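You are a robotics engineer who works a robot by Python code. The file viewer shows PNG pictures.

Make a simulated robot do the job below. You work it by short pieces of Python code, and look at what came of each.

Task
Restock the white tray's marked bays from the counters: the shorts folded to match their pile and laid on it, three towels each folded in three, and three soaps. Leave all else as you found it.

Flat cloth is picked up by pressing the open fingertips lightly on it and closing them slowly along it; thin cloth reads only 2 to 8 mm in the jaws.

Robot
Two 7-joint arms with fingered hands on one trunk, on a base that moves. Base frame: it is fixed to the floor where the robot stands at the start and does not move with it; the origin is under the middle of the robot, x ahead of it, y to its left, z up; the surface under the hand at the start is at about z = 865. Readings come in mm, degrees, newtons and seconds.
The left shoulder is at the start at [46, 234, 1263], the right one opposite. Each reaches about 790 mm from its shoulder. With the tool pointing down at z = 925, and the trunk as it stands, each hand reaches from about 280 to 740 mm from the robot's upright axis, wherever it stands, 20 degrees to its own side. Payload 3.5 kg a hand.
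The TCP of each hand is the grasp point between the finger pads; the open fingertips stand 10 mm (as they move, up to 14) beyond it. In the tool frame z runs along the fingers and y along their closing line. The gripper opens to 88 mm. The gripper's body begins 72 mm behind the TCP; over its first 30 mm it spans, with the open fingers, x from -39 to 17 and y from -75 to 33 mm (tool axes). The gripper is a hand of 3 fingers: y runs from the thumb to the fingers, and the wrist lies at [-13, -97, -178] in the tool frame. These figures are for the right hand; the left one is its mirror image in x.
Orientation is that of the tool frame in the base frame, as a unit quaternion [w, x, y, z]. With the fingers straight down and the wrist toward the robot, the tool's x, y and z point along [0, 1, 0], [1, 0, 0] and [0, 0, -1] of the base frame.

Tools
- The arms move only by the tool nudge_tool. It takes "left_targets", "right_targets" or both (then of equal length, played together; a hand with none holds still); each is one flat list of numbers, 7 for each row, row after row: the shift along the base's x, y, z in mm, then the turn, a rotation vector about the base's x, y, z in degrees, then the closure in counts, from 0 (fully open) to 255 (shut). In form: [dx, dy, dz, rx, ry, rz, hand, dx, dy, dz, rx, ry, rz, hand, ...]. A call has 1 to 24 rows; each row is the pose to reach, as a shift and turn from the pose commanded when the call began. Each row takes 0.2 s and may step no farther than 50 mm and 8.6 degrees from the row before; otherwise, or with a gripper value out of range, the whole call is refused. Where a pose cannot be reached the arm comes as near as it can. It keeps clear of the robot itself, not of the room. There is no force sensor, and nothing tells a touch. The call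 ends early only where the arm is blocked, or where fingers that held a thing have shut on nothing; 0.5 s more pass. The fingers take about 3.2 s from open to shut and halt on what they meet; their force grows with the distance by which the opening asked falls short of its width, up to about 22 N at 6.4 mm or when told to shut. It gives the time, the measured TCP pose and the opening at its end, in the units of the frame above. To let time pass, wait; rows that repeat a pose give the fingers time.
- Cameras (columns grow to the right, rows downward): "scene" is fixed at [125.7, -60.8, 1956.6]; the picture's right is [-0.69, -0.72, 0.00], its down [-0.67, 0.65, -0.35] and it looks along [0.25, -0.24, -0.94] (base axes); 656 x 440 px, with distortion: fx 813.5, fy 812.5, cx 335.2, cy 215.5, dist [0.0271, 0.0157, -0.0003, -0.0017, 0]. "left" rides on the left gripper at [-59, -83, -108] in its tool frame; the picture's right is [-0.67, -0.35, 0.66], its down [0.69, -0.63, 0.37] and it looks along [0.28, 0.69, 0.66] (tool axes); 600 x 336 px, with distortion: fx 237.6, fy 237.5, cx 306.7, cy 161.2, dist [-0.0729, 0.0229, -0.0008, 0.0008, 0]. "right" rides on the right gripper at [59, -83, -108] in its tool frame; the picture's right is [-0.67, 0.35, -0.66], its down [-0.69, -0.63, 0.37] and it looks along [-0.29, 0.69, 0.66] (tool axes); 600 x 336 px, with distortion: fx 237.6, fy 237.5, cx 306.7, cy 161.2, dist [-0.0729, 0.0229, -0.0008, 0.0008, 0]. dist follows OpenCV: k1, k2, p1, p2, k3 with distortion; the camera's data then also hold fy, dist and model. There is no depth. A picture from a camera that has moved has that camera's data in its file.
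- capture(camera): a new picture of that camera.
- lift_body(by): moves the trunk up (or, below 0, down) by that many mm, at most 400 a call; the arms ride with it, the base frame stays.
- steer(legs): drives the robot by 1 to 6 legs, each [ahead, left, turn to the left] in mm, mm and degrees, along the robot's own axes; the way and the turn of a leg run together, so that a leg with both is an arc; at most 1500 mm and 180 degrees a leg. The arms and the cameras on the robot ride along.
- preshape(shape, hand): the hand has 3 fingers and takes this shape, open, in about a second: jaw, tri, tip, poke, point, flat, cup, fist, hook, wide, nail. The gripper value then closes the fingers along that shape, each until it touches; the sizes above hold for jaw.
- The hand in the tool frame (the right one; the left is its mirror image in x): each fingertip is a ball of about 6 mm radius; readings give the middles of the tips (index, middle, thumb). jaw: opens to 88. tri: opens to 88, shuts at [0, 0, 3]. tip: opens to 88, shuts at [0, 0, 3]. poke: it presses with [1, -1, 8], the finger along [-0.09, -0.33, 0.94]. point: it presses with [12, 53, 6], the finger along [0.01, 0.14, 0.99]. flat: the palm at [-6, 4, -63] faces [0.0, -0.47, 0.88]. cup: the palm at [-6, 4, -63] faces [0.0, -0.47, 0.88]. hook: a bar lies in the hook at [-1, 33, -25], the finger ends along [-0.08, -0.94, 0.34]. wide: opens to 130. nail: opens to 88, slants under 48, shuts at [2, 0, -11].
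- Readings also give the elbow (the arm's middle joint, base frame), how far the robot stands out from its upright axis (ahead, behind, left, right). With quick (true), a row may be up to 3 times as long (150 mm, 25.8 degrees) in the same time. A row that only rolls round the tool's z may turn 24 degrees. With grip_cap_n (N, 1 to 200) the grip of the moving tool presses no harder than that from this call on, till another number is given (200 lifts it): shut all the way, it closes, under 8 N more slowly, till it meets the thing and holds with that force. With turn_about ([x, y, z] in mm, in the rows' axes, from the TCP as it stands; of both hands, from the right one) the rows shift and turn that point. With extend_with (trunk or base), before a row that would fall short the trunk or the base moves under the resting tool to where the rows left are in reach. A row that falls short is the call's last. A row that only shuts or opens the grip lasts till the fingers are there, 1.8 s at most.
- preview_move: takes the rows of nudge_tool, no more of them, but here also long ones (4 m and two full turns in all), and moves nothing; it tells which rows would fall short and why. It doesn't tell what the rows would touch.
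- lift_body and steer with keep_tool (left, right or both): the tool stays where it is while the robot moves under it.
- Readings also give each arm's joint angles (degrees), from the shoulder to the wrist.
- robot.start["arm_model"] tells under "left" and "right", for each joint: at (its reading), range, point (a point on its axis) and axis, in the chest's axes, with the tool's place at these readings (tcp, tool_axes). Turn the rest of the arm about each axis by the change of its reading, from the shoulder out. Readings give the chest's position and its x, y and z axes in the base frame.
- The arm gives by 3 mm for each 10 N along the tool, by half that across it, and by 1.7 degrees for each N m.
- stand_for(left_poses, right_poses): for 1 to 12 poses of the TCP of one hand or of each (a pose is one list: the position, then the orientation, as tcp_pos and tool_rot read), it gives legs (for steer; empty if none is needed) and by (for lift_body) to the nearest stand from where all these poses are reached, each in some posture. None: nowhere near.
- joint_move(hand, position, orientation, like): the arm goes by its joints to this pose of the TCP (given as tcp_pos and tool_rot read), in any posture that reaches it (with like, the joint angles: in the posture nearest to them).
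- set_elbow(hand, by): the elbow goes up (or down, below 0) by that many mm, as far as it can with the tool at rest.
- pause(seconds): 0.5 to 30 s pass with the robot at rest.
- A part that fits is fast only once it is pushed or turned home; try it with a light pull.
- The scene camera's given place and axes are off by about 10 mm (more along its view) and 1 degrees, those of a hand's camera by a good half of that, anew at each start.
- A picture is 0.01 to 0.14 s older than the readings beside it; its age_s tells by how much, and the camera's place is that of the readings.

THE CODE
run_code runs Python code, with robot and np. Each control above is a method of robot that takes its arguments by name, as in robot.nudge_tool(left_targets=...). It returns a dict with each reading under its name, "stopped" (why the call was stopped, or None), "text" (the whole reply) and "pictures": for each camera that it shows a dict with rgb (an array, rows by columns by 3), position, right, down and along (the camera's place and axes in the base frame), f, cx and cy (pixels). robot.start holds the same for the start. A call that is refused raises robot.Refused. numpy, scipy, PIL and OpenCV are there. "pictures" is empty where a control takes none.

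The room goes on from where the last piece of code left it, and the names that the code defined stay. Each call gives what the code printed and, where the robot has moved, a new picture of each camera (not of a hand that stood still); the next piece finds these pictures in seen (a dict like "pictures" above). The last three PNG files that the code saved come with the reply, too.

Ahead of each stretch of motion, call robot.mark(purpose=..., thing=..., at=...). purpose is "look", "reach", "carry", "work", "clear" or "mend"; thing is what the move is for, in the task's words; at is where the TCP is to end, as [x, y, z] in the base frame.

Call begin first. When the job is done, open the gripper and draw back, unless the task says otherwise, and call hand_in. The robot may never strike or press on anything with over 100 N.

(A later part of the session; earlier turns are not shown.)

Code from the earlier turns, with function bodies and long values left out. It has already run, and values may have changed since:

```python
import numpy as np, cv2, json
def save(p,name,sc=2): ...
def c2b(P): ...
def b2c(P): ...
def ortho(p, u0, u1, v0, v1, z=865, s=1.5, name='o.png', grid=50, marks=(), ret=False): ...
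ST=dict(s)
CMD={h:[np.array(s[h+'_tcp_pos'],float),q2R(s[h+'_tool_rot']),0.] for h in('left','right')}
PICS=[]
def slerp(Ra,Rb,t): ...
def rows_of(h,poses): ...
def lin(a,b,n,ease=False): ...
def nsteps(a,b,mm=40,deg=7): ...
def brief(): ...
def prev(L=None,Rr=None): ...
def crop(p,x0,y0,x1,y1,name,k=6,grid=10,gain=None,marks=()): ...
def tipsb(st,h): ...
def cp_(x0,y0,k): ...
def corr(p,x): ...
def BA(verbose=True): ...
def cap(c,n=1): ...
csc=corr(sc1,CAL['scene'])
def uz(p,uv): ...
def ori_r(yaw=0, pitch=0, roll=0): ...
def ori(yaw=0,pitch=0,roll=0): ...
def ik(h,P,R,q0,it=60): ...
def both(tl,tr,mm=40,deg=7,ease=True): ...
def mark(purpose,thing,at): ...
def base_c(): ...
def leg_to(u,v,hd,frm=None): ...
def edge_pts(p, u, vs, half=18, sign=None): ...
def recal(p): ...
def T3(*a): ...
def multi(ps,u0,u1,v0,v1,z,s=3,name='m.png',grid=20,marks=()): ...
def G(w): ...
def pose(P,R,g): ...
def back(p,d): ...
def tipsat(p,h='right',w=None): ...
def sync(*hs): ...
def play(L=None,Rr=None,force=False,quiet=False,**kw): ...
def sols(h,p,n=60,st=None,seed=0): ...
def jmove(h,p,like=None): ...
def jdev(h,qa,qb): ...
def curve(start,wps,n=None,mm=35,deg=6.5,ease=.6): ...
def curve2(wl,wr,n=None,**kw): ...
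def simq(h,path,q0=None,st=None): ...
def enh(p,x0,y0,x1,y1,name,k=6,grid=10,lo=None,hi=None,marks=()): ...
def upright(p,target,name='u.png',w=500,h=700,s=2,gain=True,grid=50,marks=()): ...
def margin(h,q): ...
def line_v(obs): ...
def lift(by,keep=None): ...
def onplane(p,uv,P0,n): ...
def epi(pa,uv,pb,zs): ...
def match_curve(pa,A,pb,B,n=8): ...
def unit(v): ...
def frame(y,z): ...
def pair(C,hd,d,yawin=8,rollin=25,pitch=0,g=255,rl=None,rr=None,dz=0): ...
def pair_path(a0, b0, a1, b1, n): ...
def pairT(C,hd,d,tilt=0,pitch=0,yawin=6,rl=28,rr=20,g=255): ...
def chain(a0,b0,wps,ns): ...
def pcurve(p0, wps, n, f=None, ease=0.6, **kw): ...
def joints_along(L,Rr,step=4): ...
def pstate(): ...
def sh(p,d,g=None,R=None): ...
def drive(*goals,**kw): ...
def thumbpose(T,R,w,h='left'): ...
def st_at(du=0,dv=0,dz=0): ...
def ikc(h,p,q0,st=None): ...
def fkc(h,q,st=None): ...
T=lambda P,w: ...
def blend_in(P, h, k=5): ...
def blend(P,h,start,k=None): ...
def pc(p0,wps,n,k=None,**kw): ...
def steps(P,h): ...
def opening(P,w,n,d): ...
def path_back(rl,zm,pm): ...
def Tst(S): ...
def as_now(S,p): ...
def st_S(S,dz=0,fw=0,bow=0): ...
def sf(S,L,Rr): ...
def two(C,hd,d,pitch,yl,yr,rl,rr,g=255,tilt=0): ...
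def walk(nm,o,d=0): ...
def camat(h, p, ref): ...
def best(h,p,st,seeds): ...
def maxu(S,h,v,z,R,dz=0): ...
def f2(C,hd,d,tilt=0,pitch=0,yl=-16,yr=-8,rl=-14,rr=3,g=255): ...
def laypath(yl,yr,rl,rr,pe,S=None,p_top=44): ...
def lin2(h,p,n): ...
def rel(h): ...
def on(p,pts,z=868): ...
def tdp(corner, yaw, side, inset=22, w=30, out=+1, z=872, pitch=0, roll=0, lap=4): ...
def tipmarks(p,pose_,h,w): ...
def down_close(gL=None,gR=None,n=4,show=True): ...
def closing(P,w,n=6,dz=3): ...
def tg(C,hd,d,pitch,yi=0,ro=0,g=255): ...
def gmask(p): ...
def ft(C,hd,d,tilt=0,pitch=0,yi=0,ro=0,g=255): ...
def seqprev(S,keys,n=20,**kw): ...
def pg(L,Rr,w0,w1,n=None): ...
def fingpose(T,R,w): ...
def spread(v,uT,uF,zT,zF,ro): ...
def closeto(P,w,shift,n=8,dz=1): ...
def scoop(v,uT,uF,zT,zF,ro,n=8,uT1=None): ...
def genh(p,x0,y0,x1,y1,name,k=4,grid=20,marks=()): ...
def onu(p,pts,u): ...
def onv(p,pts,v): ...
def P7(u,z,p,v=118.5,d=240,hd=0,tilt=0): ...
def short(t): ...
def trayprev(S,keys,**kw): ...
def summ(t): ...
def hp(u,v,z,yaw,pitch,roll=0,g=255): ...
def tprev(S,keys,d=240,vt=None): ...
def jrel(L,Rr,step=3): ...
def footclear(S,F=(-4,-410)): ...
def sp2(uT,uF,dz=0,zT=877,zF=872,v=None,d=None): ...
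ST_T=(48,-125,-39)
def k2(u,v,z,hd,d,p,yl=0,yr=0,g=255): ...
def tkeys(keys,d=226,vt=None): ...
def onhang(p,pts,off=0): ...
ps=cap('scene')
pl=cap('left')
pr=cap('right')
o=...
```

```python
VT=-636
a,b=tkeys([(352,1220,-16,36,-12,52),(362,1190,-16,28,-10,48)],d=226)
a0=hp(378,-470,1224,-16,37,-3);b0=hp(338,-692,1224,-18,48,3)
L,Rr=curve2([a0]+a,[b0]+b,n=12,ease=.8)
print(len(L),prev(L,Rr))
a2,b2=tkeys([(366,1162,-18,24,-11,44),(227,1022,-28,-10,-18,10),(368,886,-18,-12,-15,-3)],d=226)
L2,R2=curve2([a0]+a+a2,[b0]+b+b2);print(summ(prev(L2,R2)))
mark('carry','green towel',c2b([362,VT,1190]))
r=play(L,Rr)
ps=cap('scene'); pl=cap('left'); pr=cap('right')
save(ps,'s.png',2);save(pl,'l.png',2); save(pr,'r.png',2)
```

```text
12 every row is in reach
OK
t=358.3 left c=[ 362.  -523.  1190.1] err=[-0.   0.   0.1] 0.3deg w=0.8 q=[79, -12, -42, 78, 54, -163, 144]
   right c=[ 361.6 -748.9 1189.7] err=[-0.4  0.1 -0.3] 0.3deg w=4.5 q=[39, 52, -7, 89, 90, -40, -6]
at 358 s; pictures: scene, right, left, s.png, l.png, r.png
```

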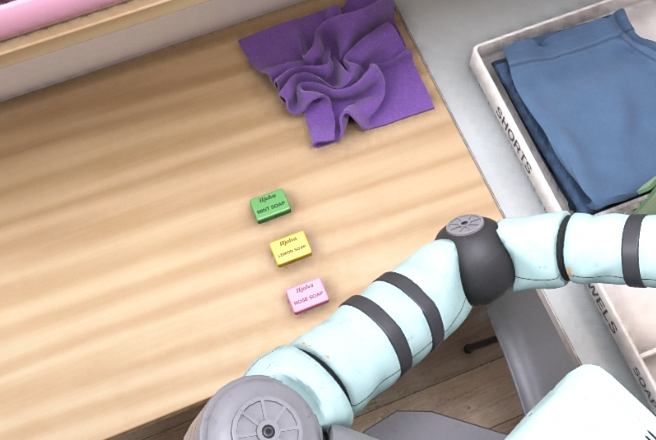

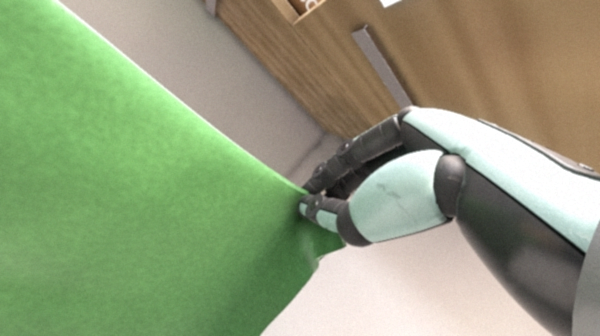

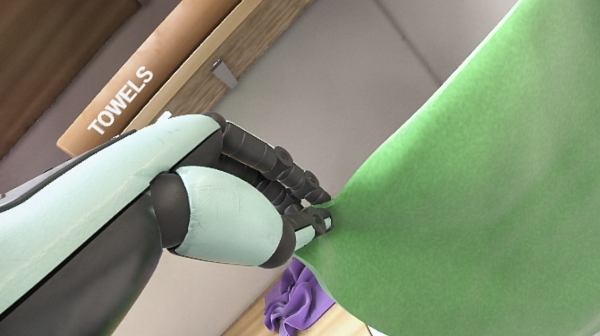

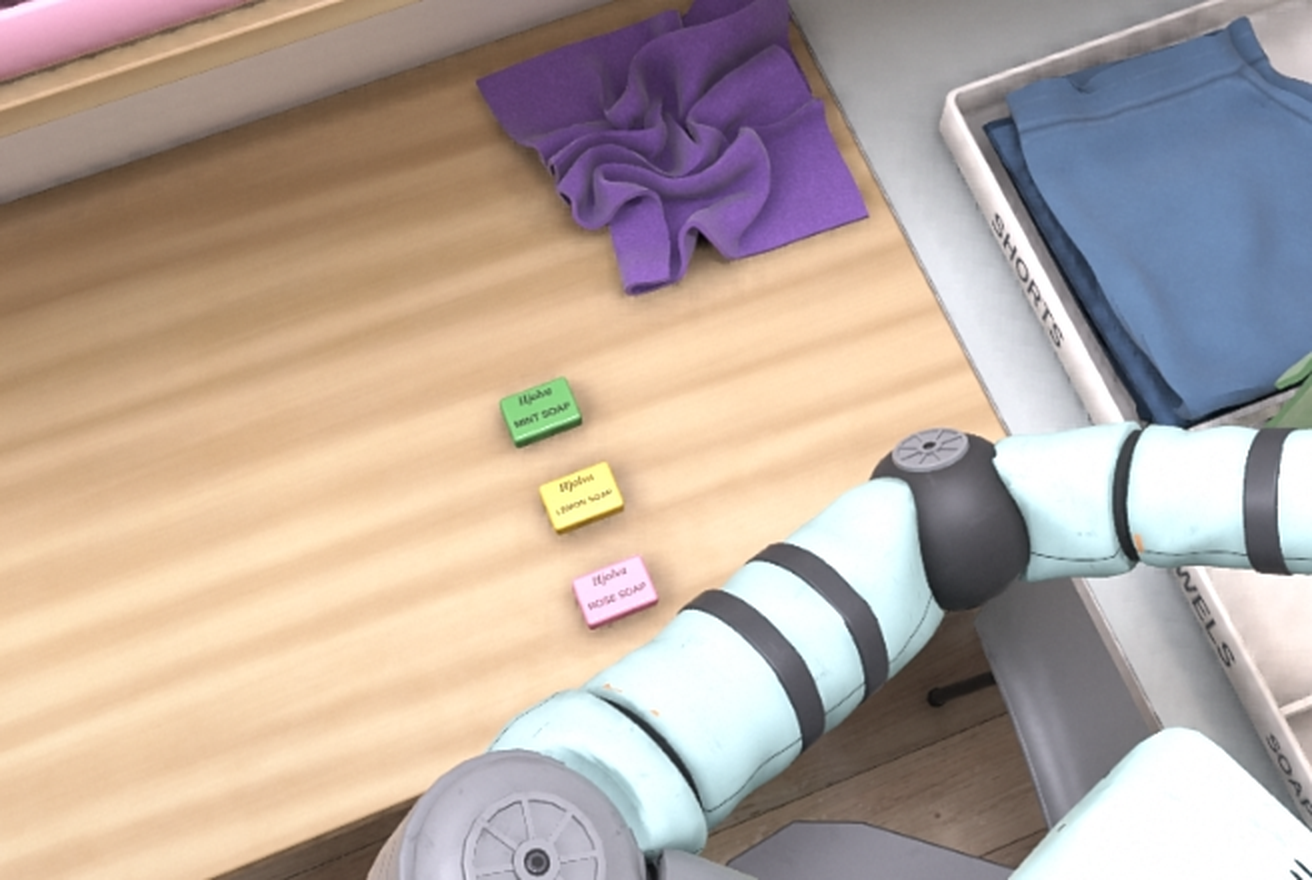

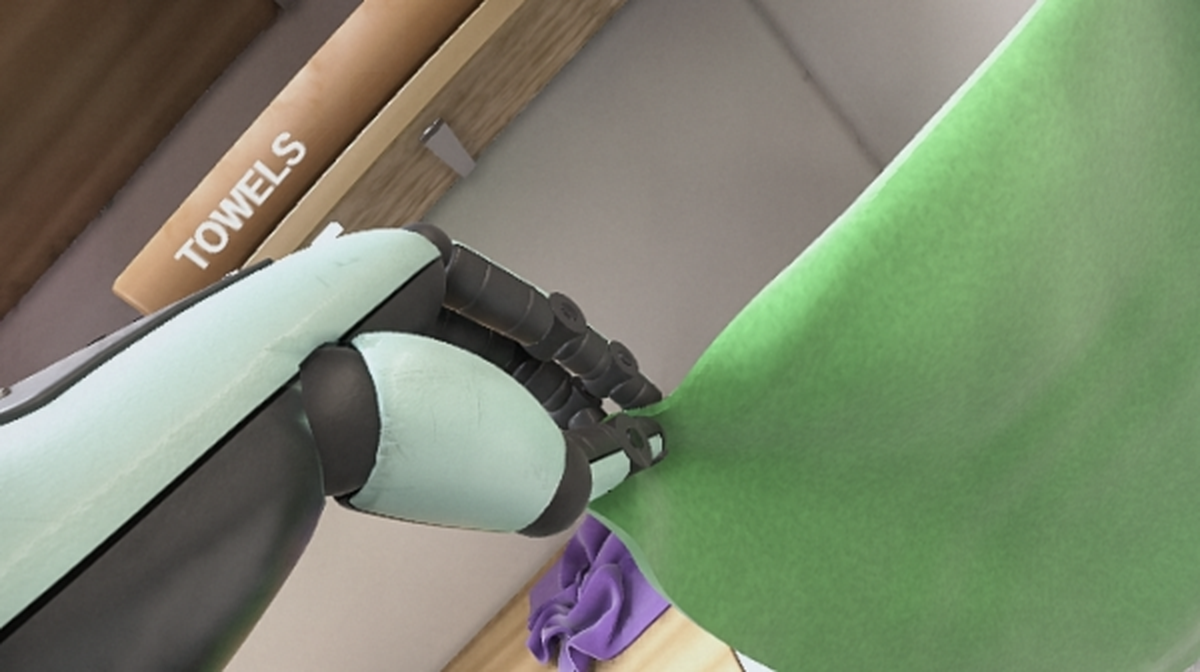

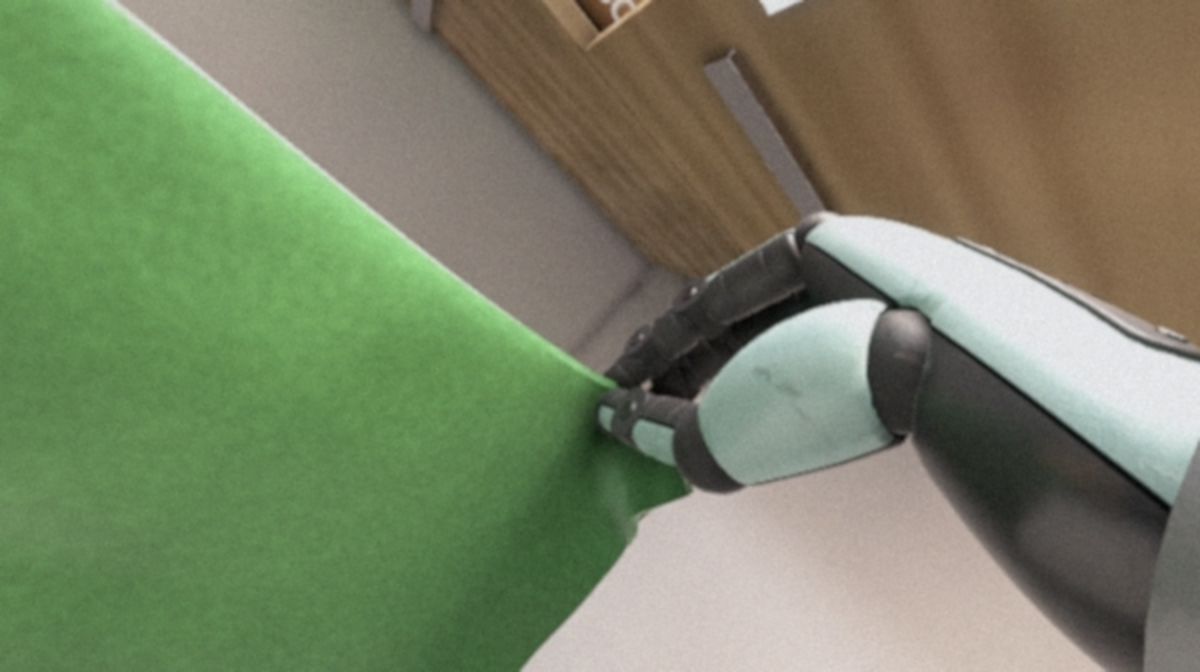

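```python
print(onv(ps,[(1277/2,385/2),(1267/2,422/2)],-485).tolist(),onu(ps,[(1277/2,385/2),(1267/2,422/2)],368).tolist())
a2,b2=tkeys([(361,1160,-18,20,-11,42),(300,1096,-24,4,-15,26),(228,1023,-28,-10,-18,10)],d=226)
L,Rr=curve2(a2,b2,n=13,ease=.7)
print(len(L),prev(L,Rr))
mark('work','green towel',c2b([228,VT,1023]))
r=play(L,Rr)
ps=cap('scene'); pl=cap('left'); pr=cap('right')
save(ps,'s.png',2);save(pl,'l.png',2); save(pr,'r.png',2)
```

```text
[[364.0, -485.0, 1068.7], [353.1, -485.0, 1035.1]] [[368.0, -493.4, 1052.9], [368.0, -518.4, 969.8]]
13 every row is in reach
t=363.7 left c=[ 227.6 -522.6 1023.2] err=[-0.4  0.4  0.2] 0.3deg w=0.5 q=[91, -5, -73, 73, 93, -114, 143]
   right c=[ 227.4 -748.4 1022.7] err=[-0.6  0.6 -0.3] 0.2deg w=4.5 q=[26, 68, -16, 96, 92, -61, 15]
at 364 s; pictures: scene, right, left, s.png, l.png, r.png
```

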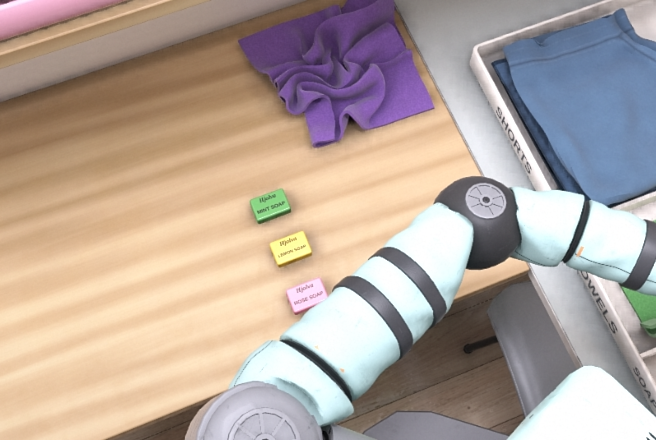

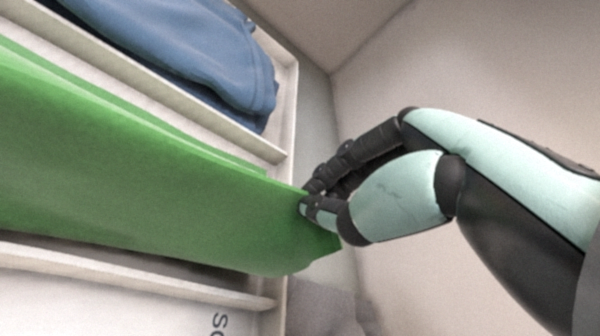

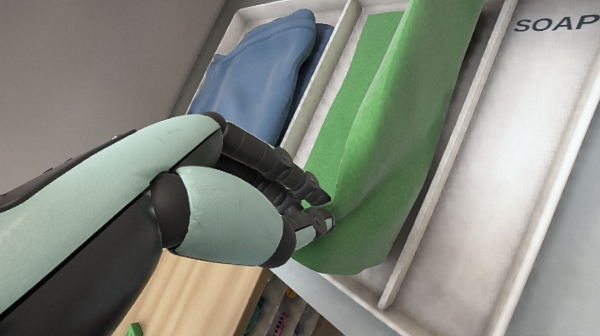

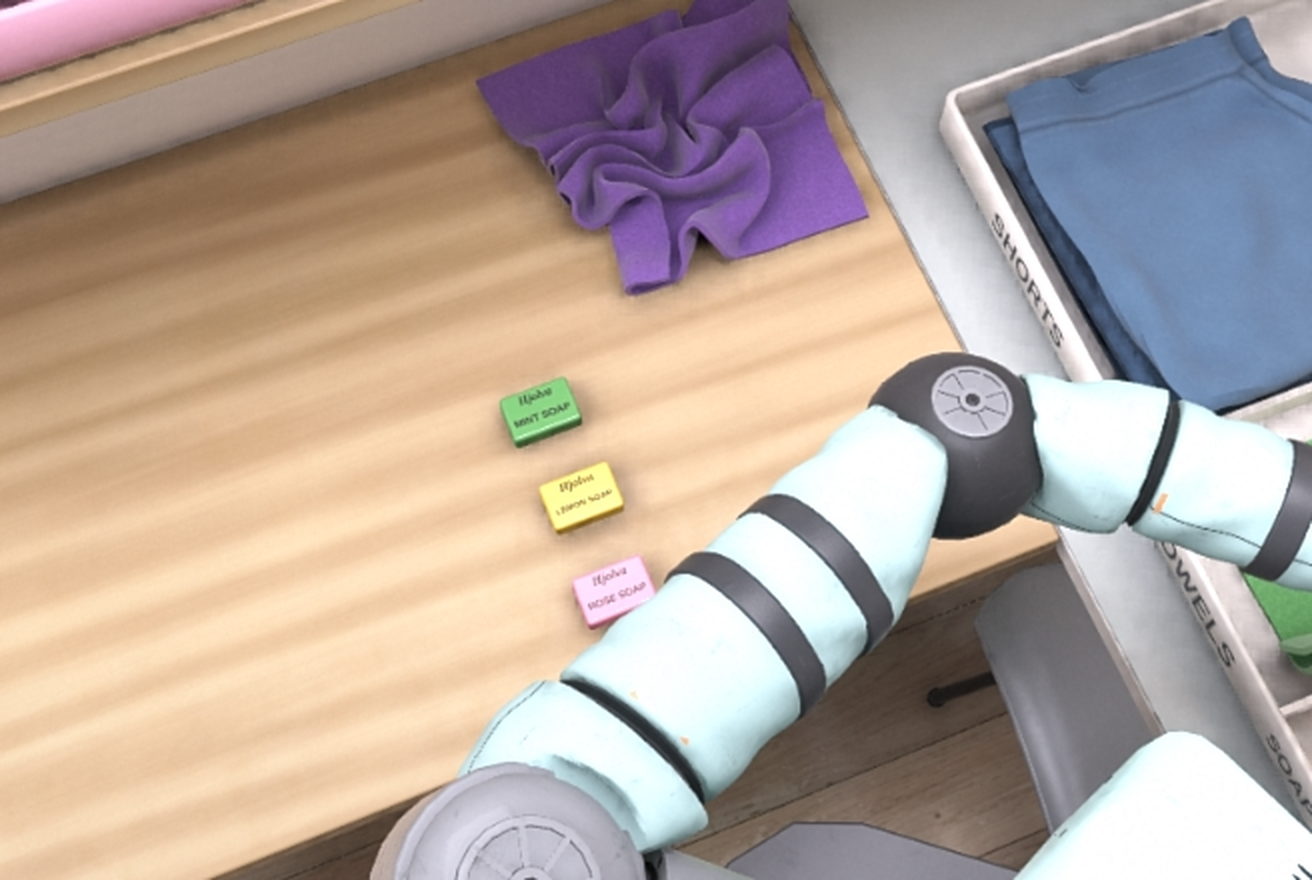

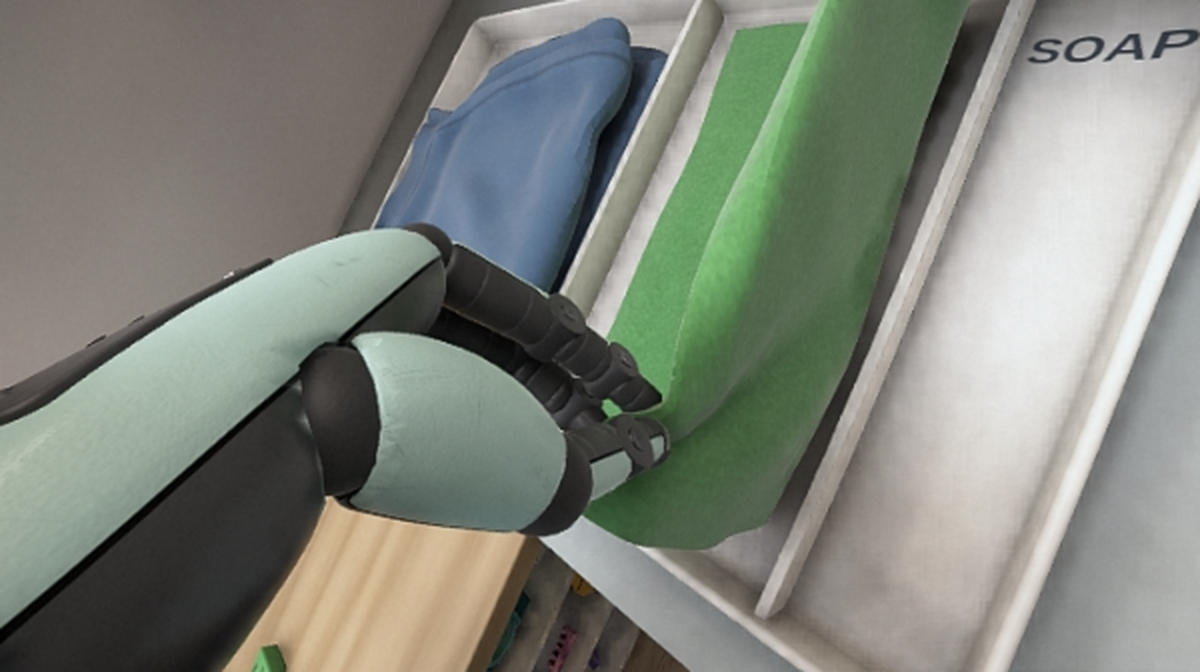

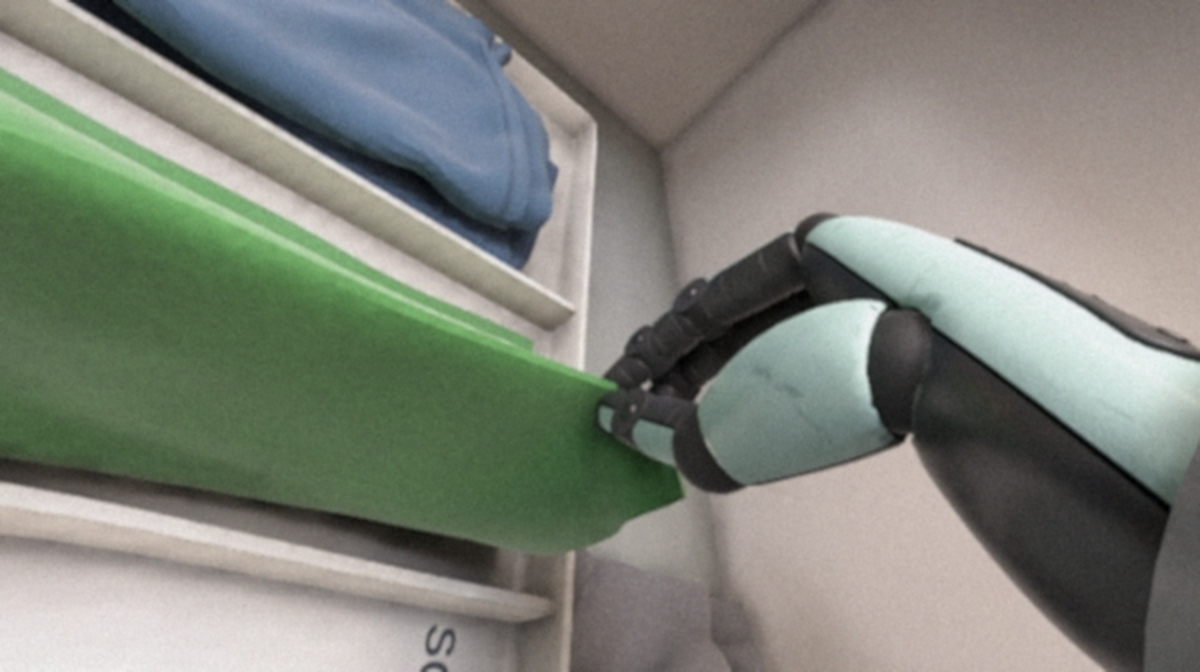

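```python
ortho(pl,60,440,-860,-420,z=874,s=2.4,name='a.png',grid=20)
ortho(pr,60,440,-860,-420,z=874,s=2.4,name='b.png',grid=20)
print('A edge L',on(pl,[(736/2,30/2),(700/2,130/2),(660/2,220/2),(608/2,335/2)],z=875).round().tolist())
print('fold L',on(pl,[(968/2,5/2),(905/2,200/2),(850/2,360/2),(770/2,522/2)],z=885).round().tolist())
print('div foot',on(pl,[(722/2,22/2),(650/2,190/2),(590/2,315/2)],z=872).round().tolist(),on(pr,[(10/2,37/2),(300/2,200/2),(550/2,330/2)],z=872).round().tolist())
print('A edge R',on(pr,[(5/2,72/2),(250/2,205/2),(530/2,341/2)],z=875).round().tolist())
print('left edge scene',on(ps,[(1243/2,575/2),(1283/2,642/2)],z=875).round().tolist())
```

```text
A edge L [[373.0, -796.0, 875.0], [365.0, -710.0, 875.0], [364.0, -637.0, 875.0], [364.0, -549.0, 875.0]]
fold L [[224.0, -791.0, 885.0], [217.0, -672.0, 885.0], [213.0, -585.0, 885.0], [217.0, -496.0, 885.0]]
div foot [[392.0, -807.0, 872.0], [387.0, -659.0, 872.0], [389.0, -557.0, 872.0]] [[393.0, -497.0, 872.0], [390.0, -627.0, 872.0], [396.0, -813.0, 872.0]]
A edge R [[369.0, -511.0, 875.0], [365.0, -611.0, 875.0], [373.0, -795.0, 875.0]]
left edge scene [[295.0, -495.0, 875.0], [244.0, -497.0, 875.0]]
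at 364 s; pictures: a.png, b.png
```

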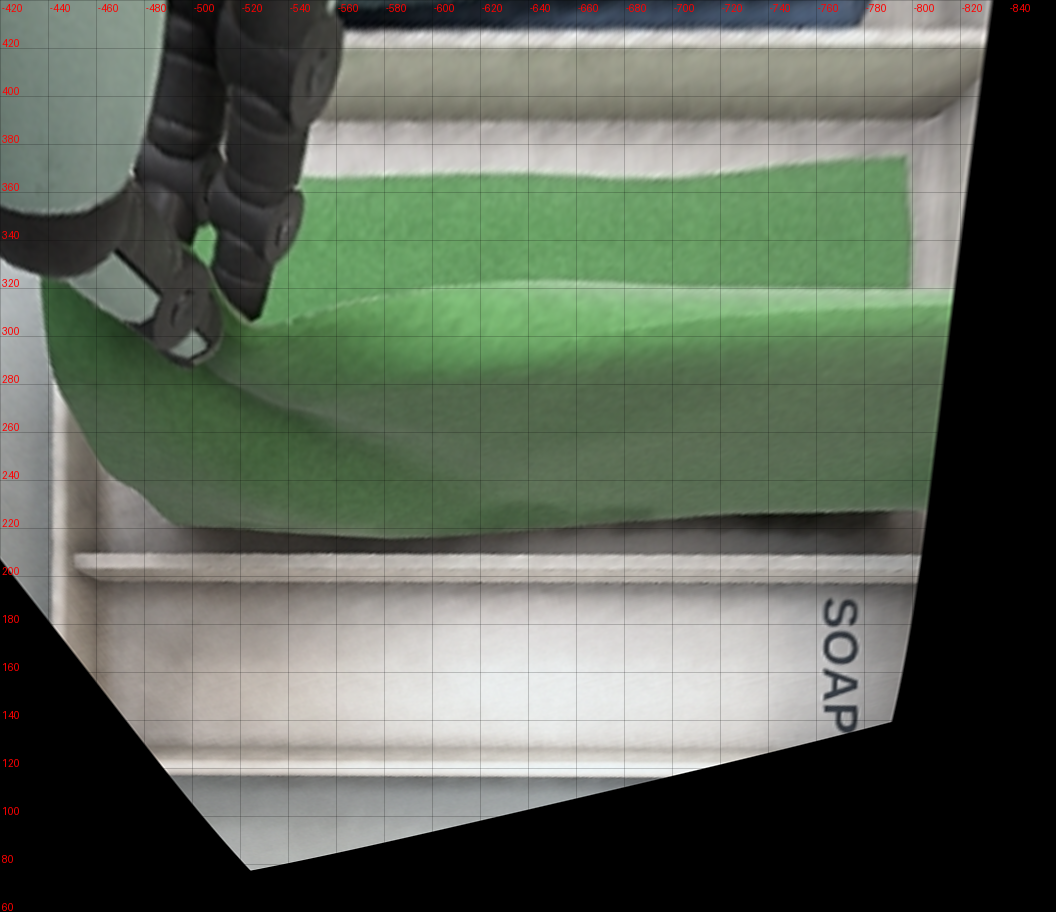

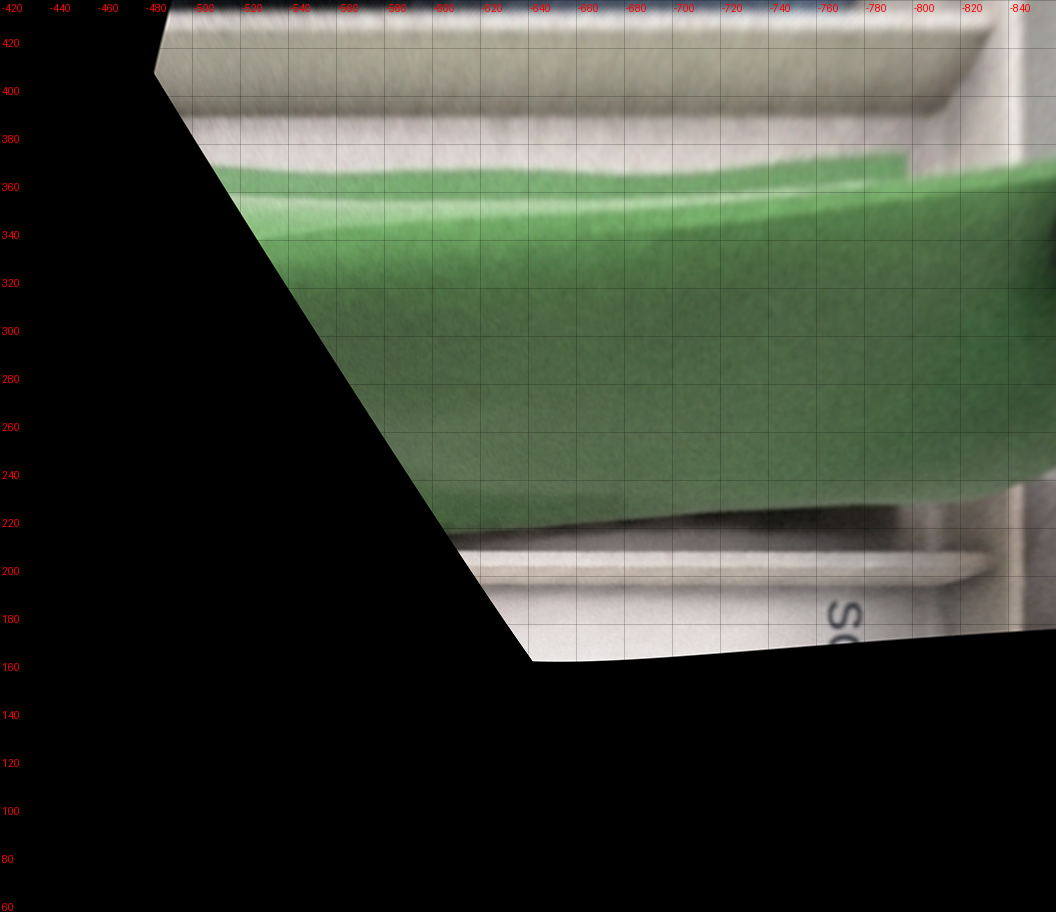

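```python
def tk(u,z,yl,pl_,yr,pr_,vt,d=226,g=255): return hp(u,vt+d/2,z,yl,pl_,-3,g),hp(u,vt-d/2,z,yr,pr_,3,g)
ks=[tk(250,999,-27,-12,-17,5,-639),tk(300,950,-21,-10,-14,0,-644),tk(343,909,-15,-5,-10,0,-646),tk(360,897,-12,-2,-8,2,-646)]
L,Rr=curve2([k[0] for k in ks],[k[1] for k in ks],n=13,ease=.7)
print(len(L),prev(L,Rr))
mark('work','green towel',c2b([360,-646,897]))
r=play(L,Rr)
ps=cap('scene'); pl=cap('left'); pr=cap('right')
save(ps,'s.png',2);save(pl,'l.png',2); save(pr,'r.png',2)
```

```text
13 every row is in reach
t=367.6 left c=[ 360.  -533.2  897.1] err=[-0.  -0.2  0.1] 0.4deg w=0.5 q=[84, -6, -90, 51, 78, -93, 140]
   right c=[ 360.6 -759.1  897.1] err=[ 0.6 -0.1  0.1] 0.2deg w=4.8 q=[52, 37, -28, 44, 91, -62, -18]
at 368 s; pictures: scene, right, left, s.png, l.png, r.png
```

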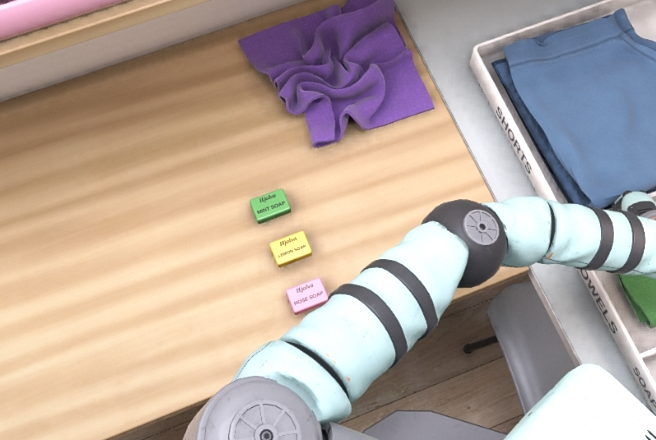

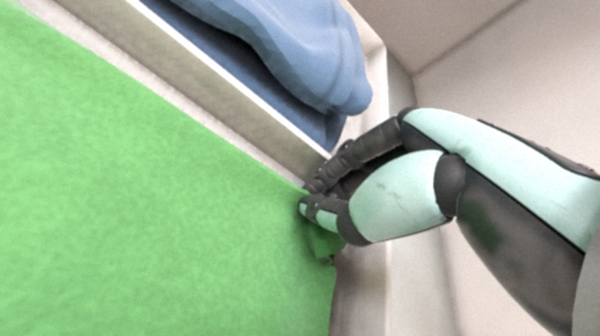

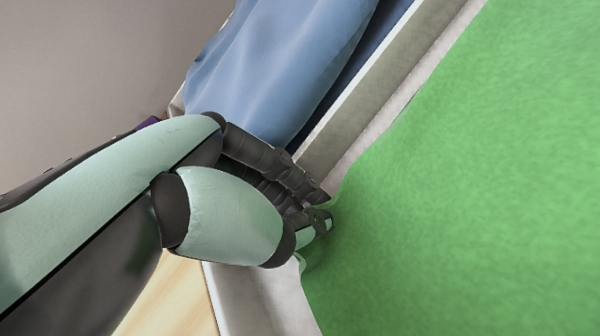

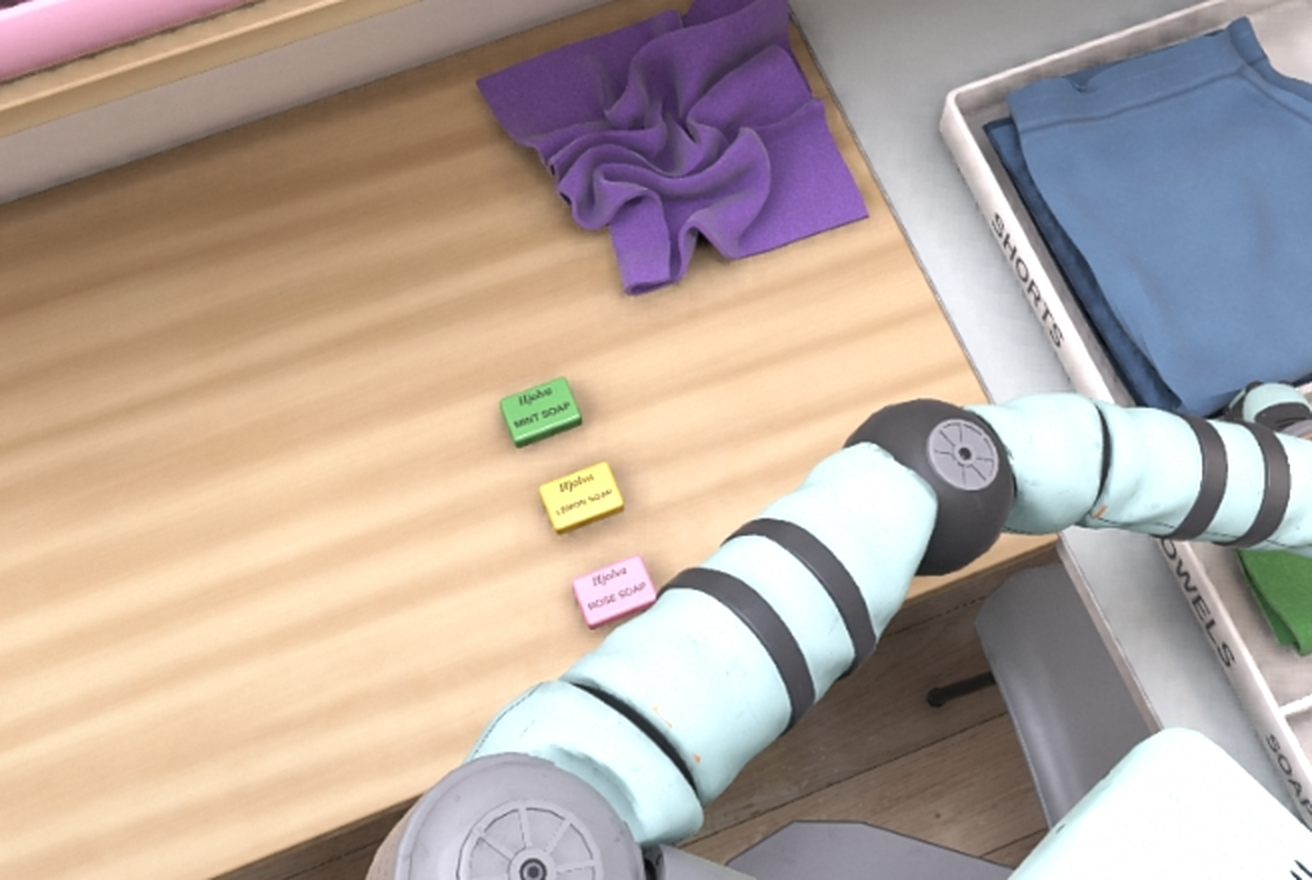

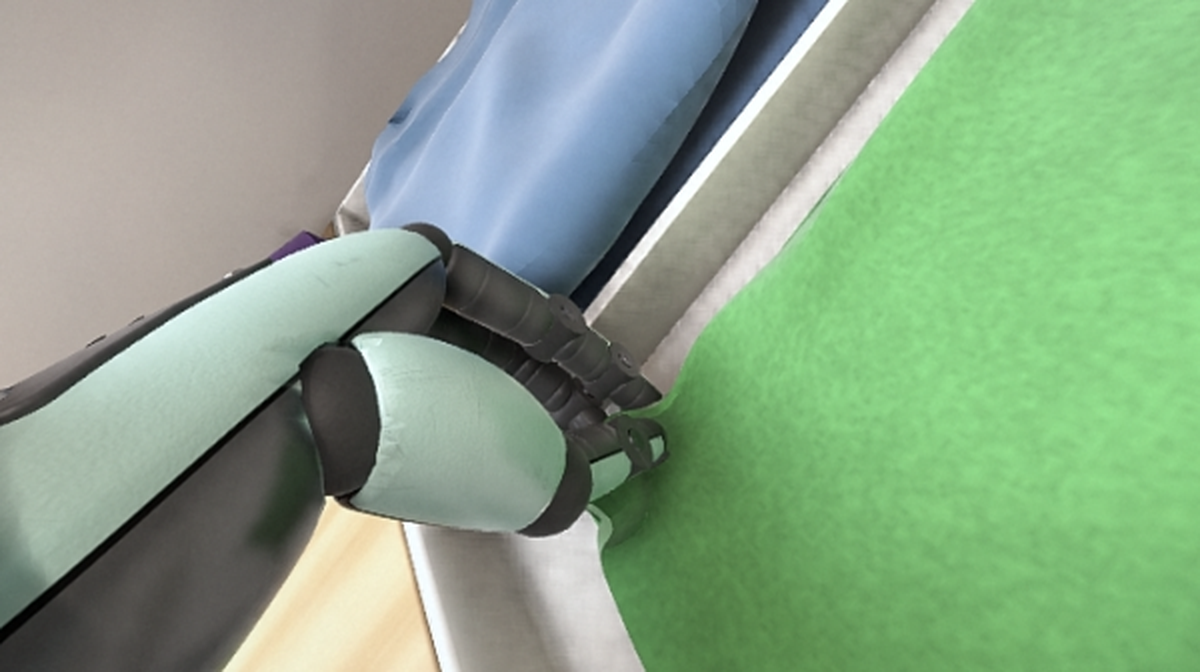

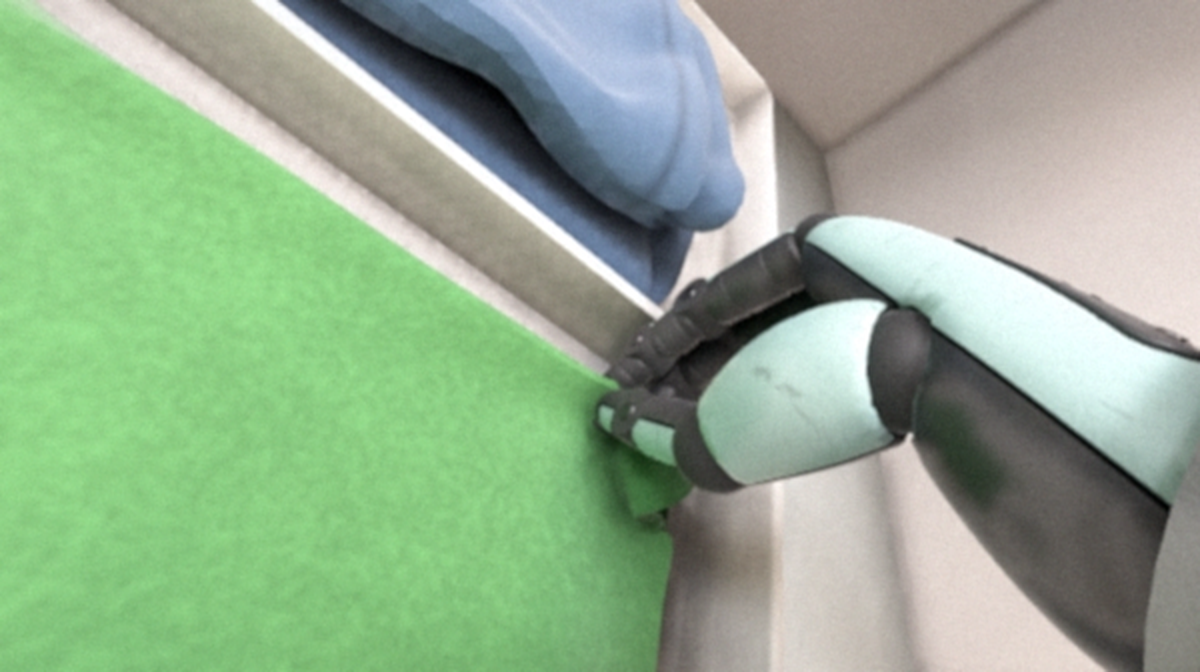

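```python
print(on(ps,[(1300/2,655/2),(1283/2,643/2),(1240/2,552/2)],z=880).round().tolist())
print(on(pl,[(820/2,200/2),(960/2,20/2),(700/2,335/2)],z=876).round().tolist(),on(pl,[(960/2,20/2),(700/2,335/2)],z=890).round().tolist())
k1=tk(365,897,-12,-2,-8,2,-646,g=G(22))
k2_=tk(362,935,-14,-4,-8,2,-646,g=G(30))
k3=tk(335,1000,-22,-6,-14,4,-640,g=G(32))
L=curve(CMD['left'],[k1[0]],n=5,ease=0)+[k1[0]]+curve(k1[0],[k2_[0],k3[0]],n=7,ease=.7)
Rr=curve(CMD['right'],[k1[1]],n=5,ease=0)+[k1[1]]+curve(k1[1],[k2_[1],k3[1]],n=7,ease=.7)
mark('clear','green towel',c2b([335,-640,1000]))
r=play(L,Rr)
ps=cap('scene'); pl=cap('left'); pr=cap('right')
ortho(pl,160,440,-860,-420,z=881,s=2.4,name='a.png',grid=20);save(pl,'l.png',2); save(pr,'r.png',2)
```

```text
[[231.0, -501.0, 880.0], [243.0, -494.0, 880.0], [310.0, -499.0, 880.0]]
[[377.0, -621.0, 876.0], [378.0, -689.0, 876.0], [379.0, -566.0, 876.0]] [[368.0, -676.0, 890.0], [369.0, -566.0, 890.0]]
t=371.4 left c=[ 334.3 -526.5 1000.4] err=[-0.7  0.5  0.4] 0.3deg w=33.0 q=[93, 5, -83, 70, 90, -101, 137]
   right c=[ 334.5 -753.  1000.5] err=[-0.5 -0.   0.5] 0.4deg w=32.2 q=[48, 51, -27, 72, 90, -70, 10]
at 371 s; pictures: scene, right, left, a.png, l.png, r.png
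```

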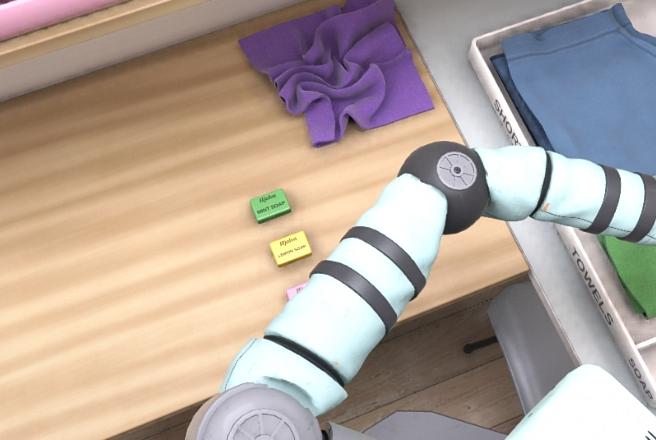

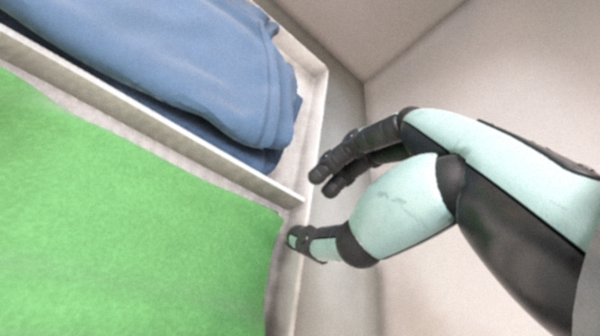

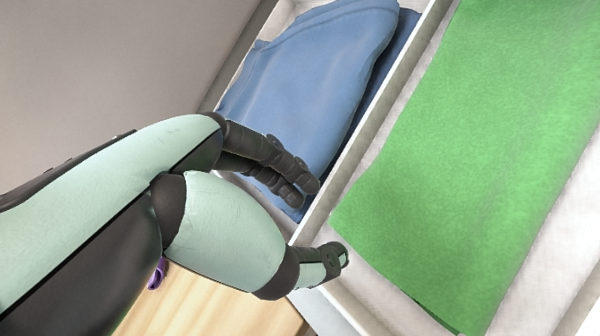

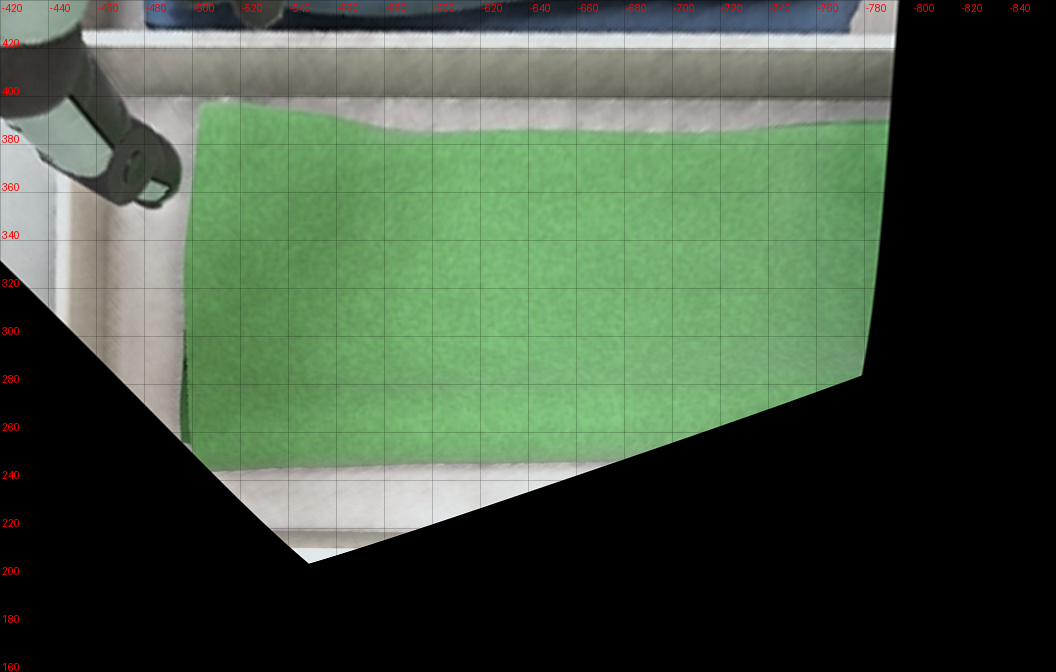

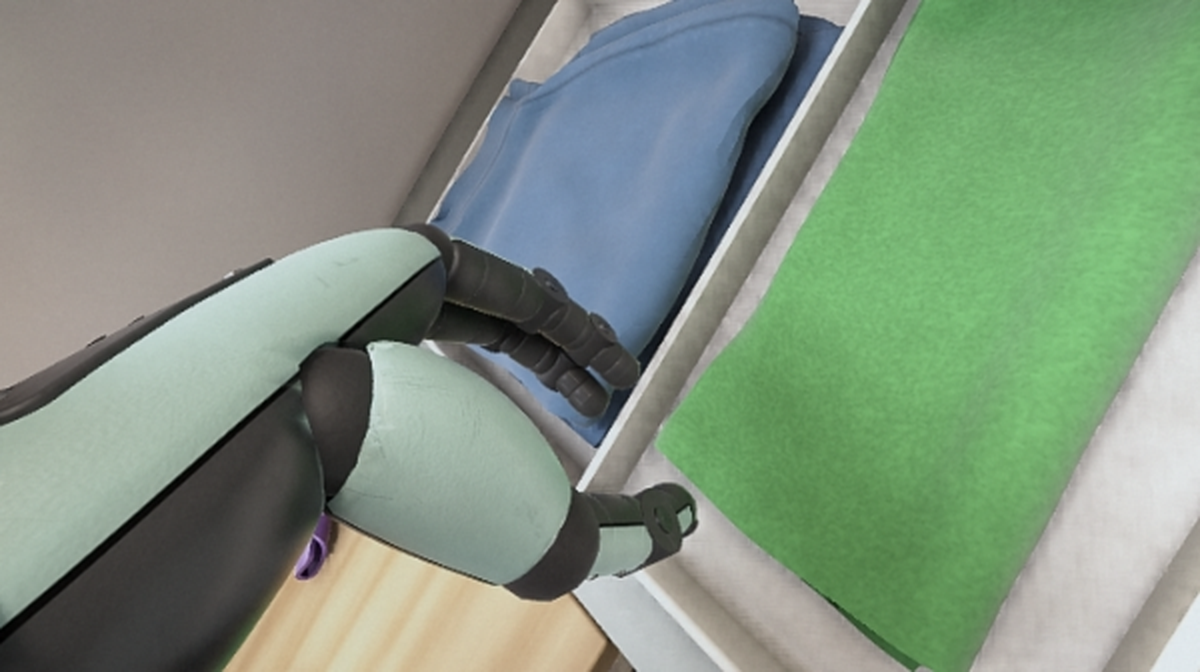

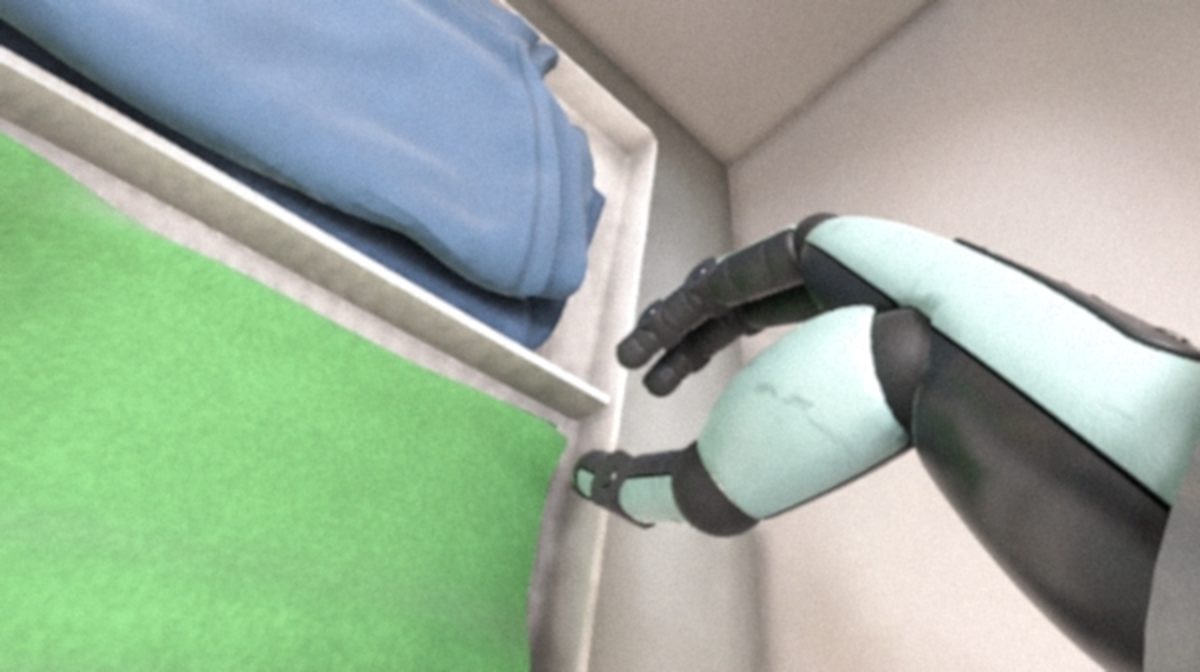

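```python
ortho(ps,120,760,-720,-380,z=908,s=1.8,name='a.png',grid=20)
old=[x for x in PICS if 'scene' in x[1]]
ortho(csc,120,760,-720,-380,z=908,s=1.8,name='b.png',grid=20)
ortho(pr,160,440,-860,-420,z=881,s=2.4,name='c.png',grid=20)
```

```text
at 371 s; pictures: a.png, b.png, c.png
```

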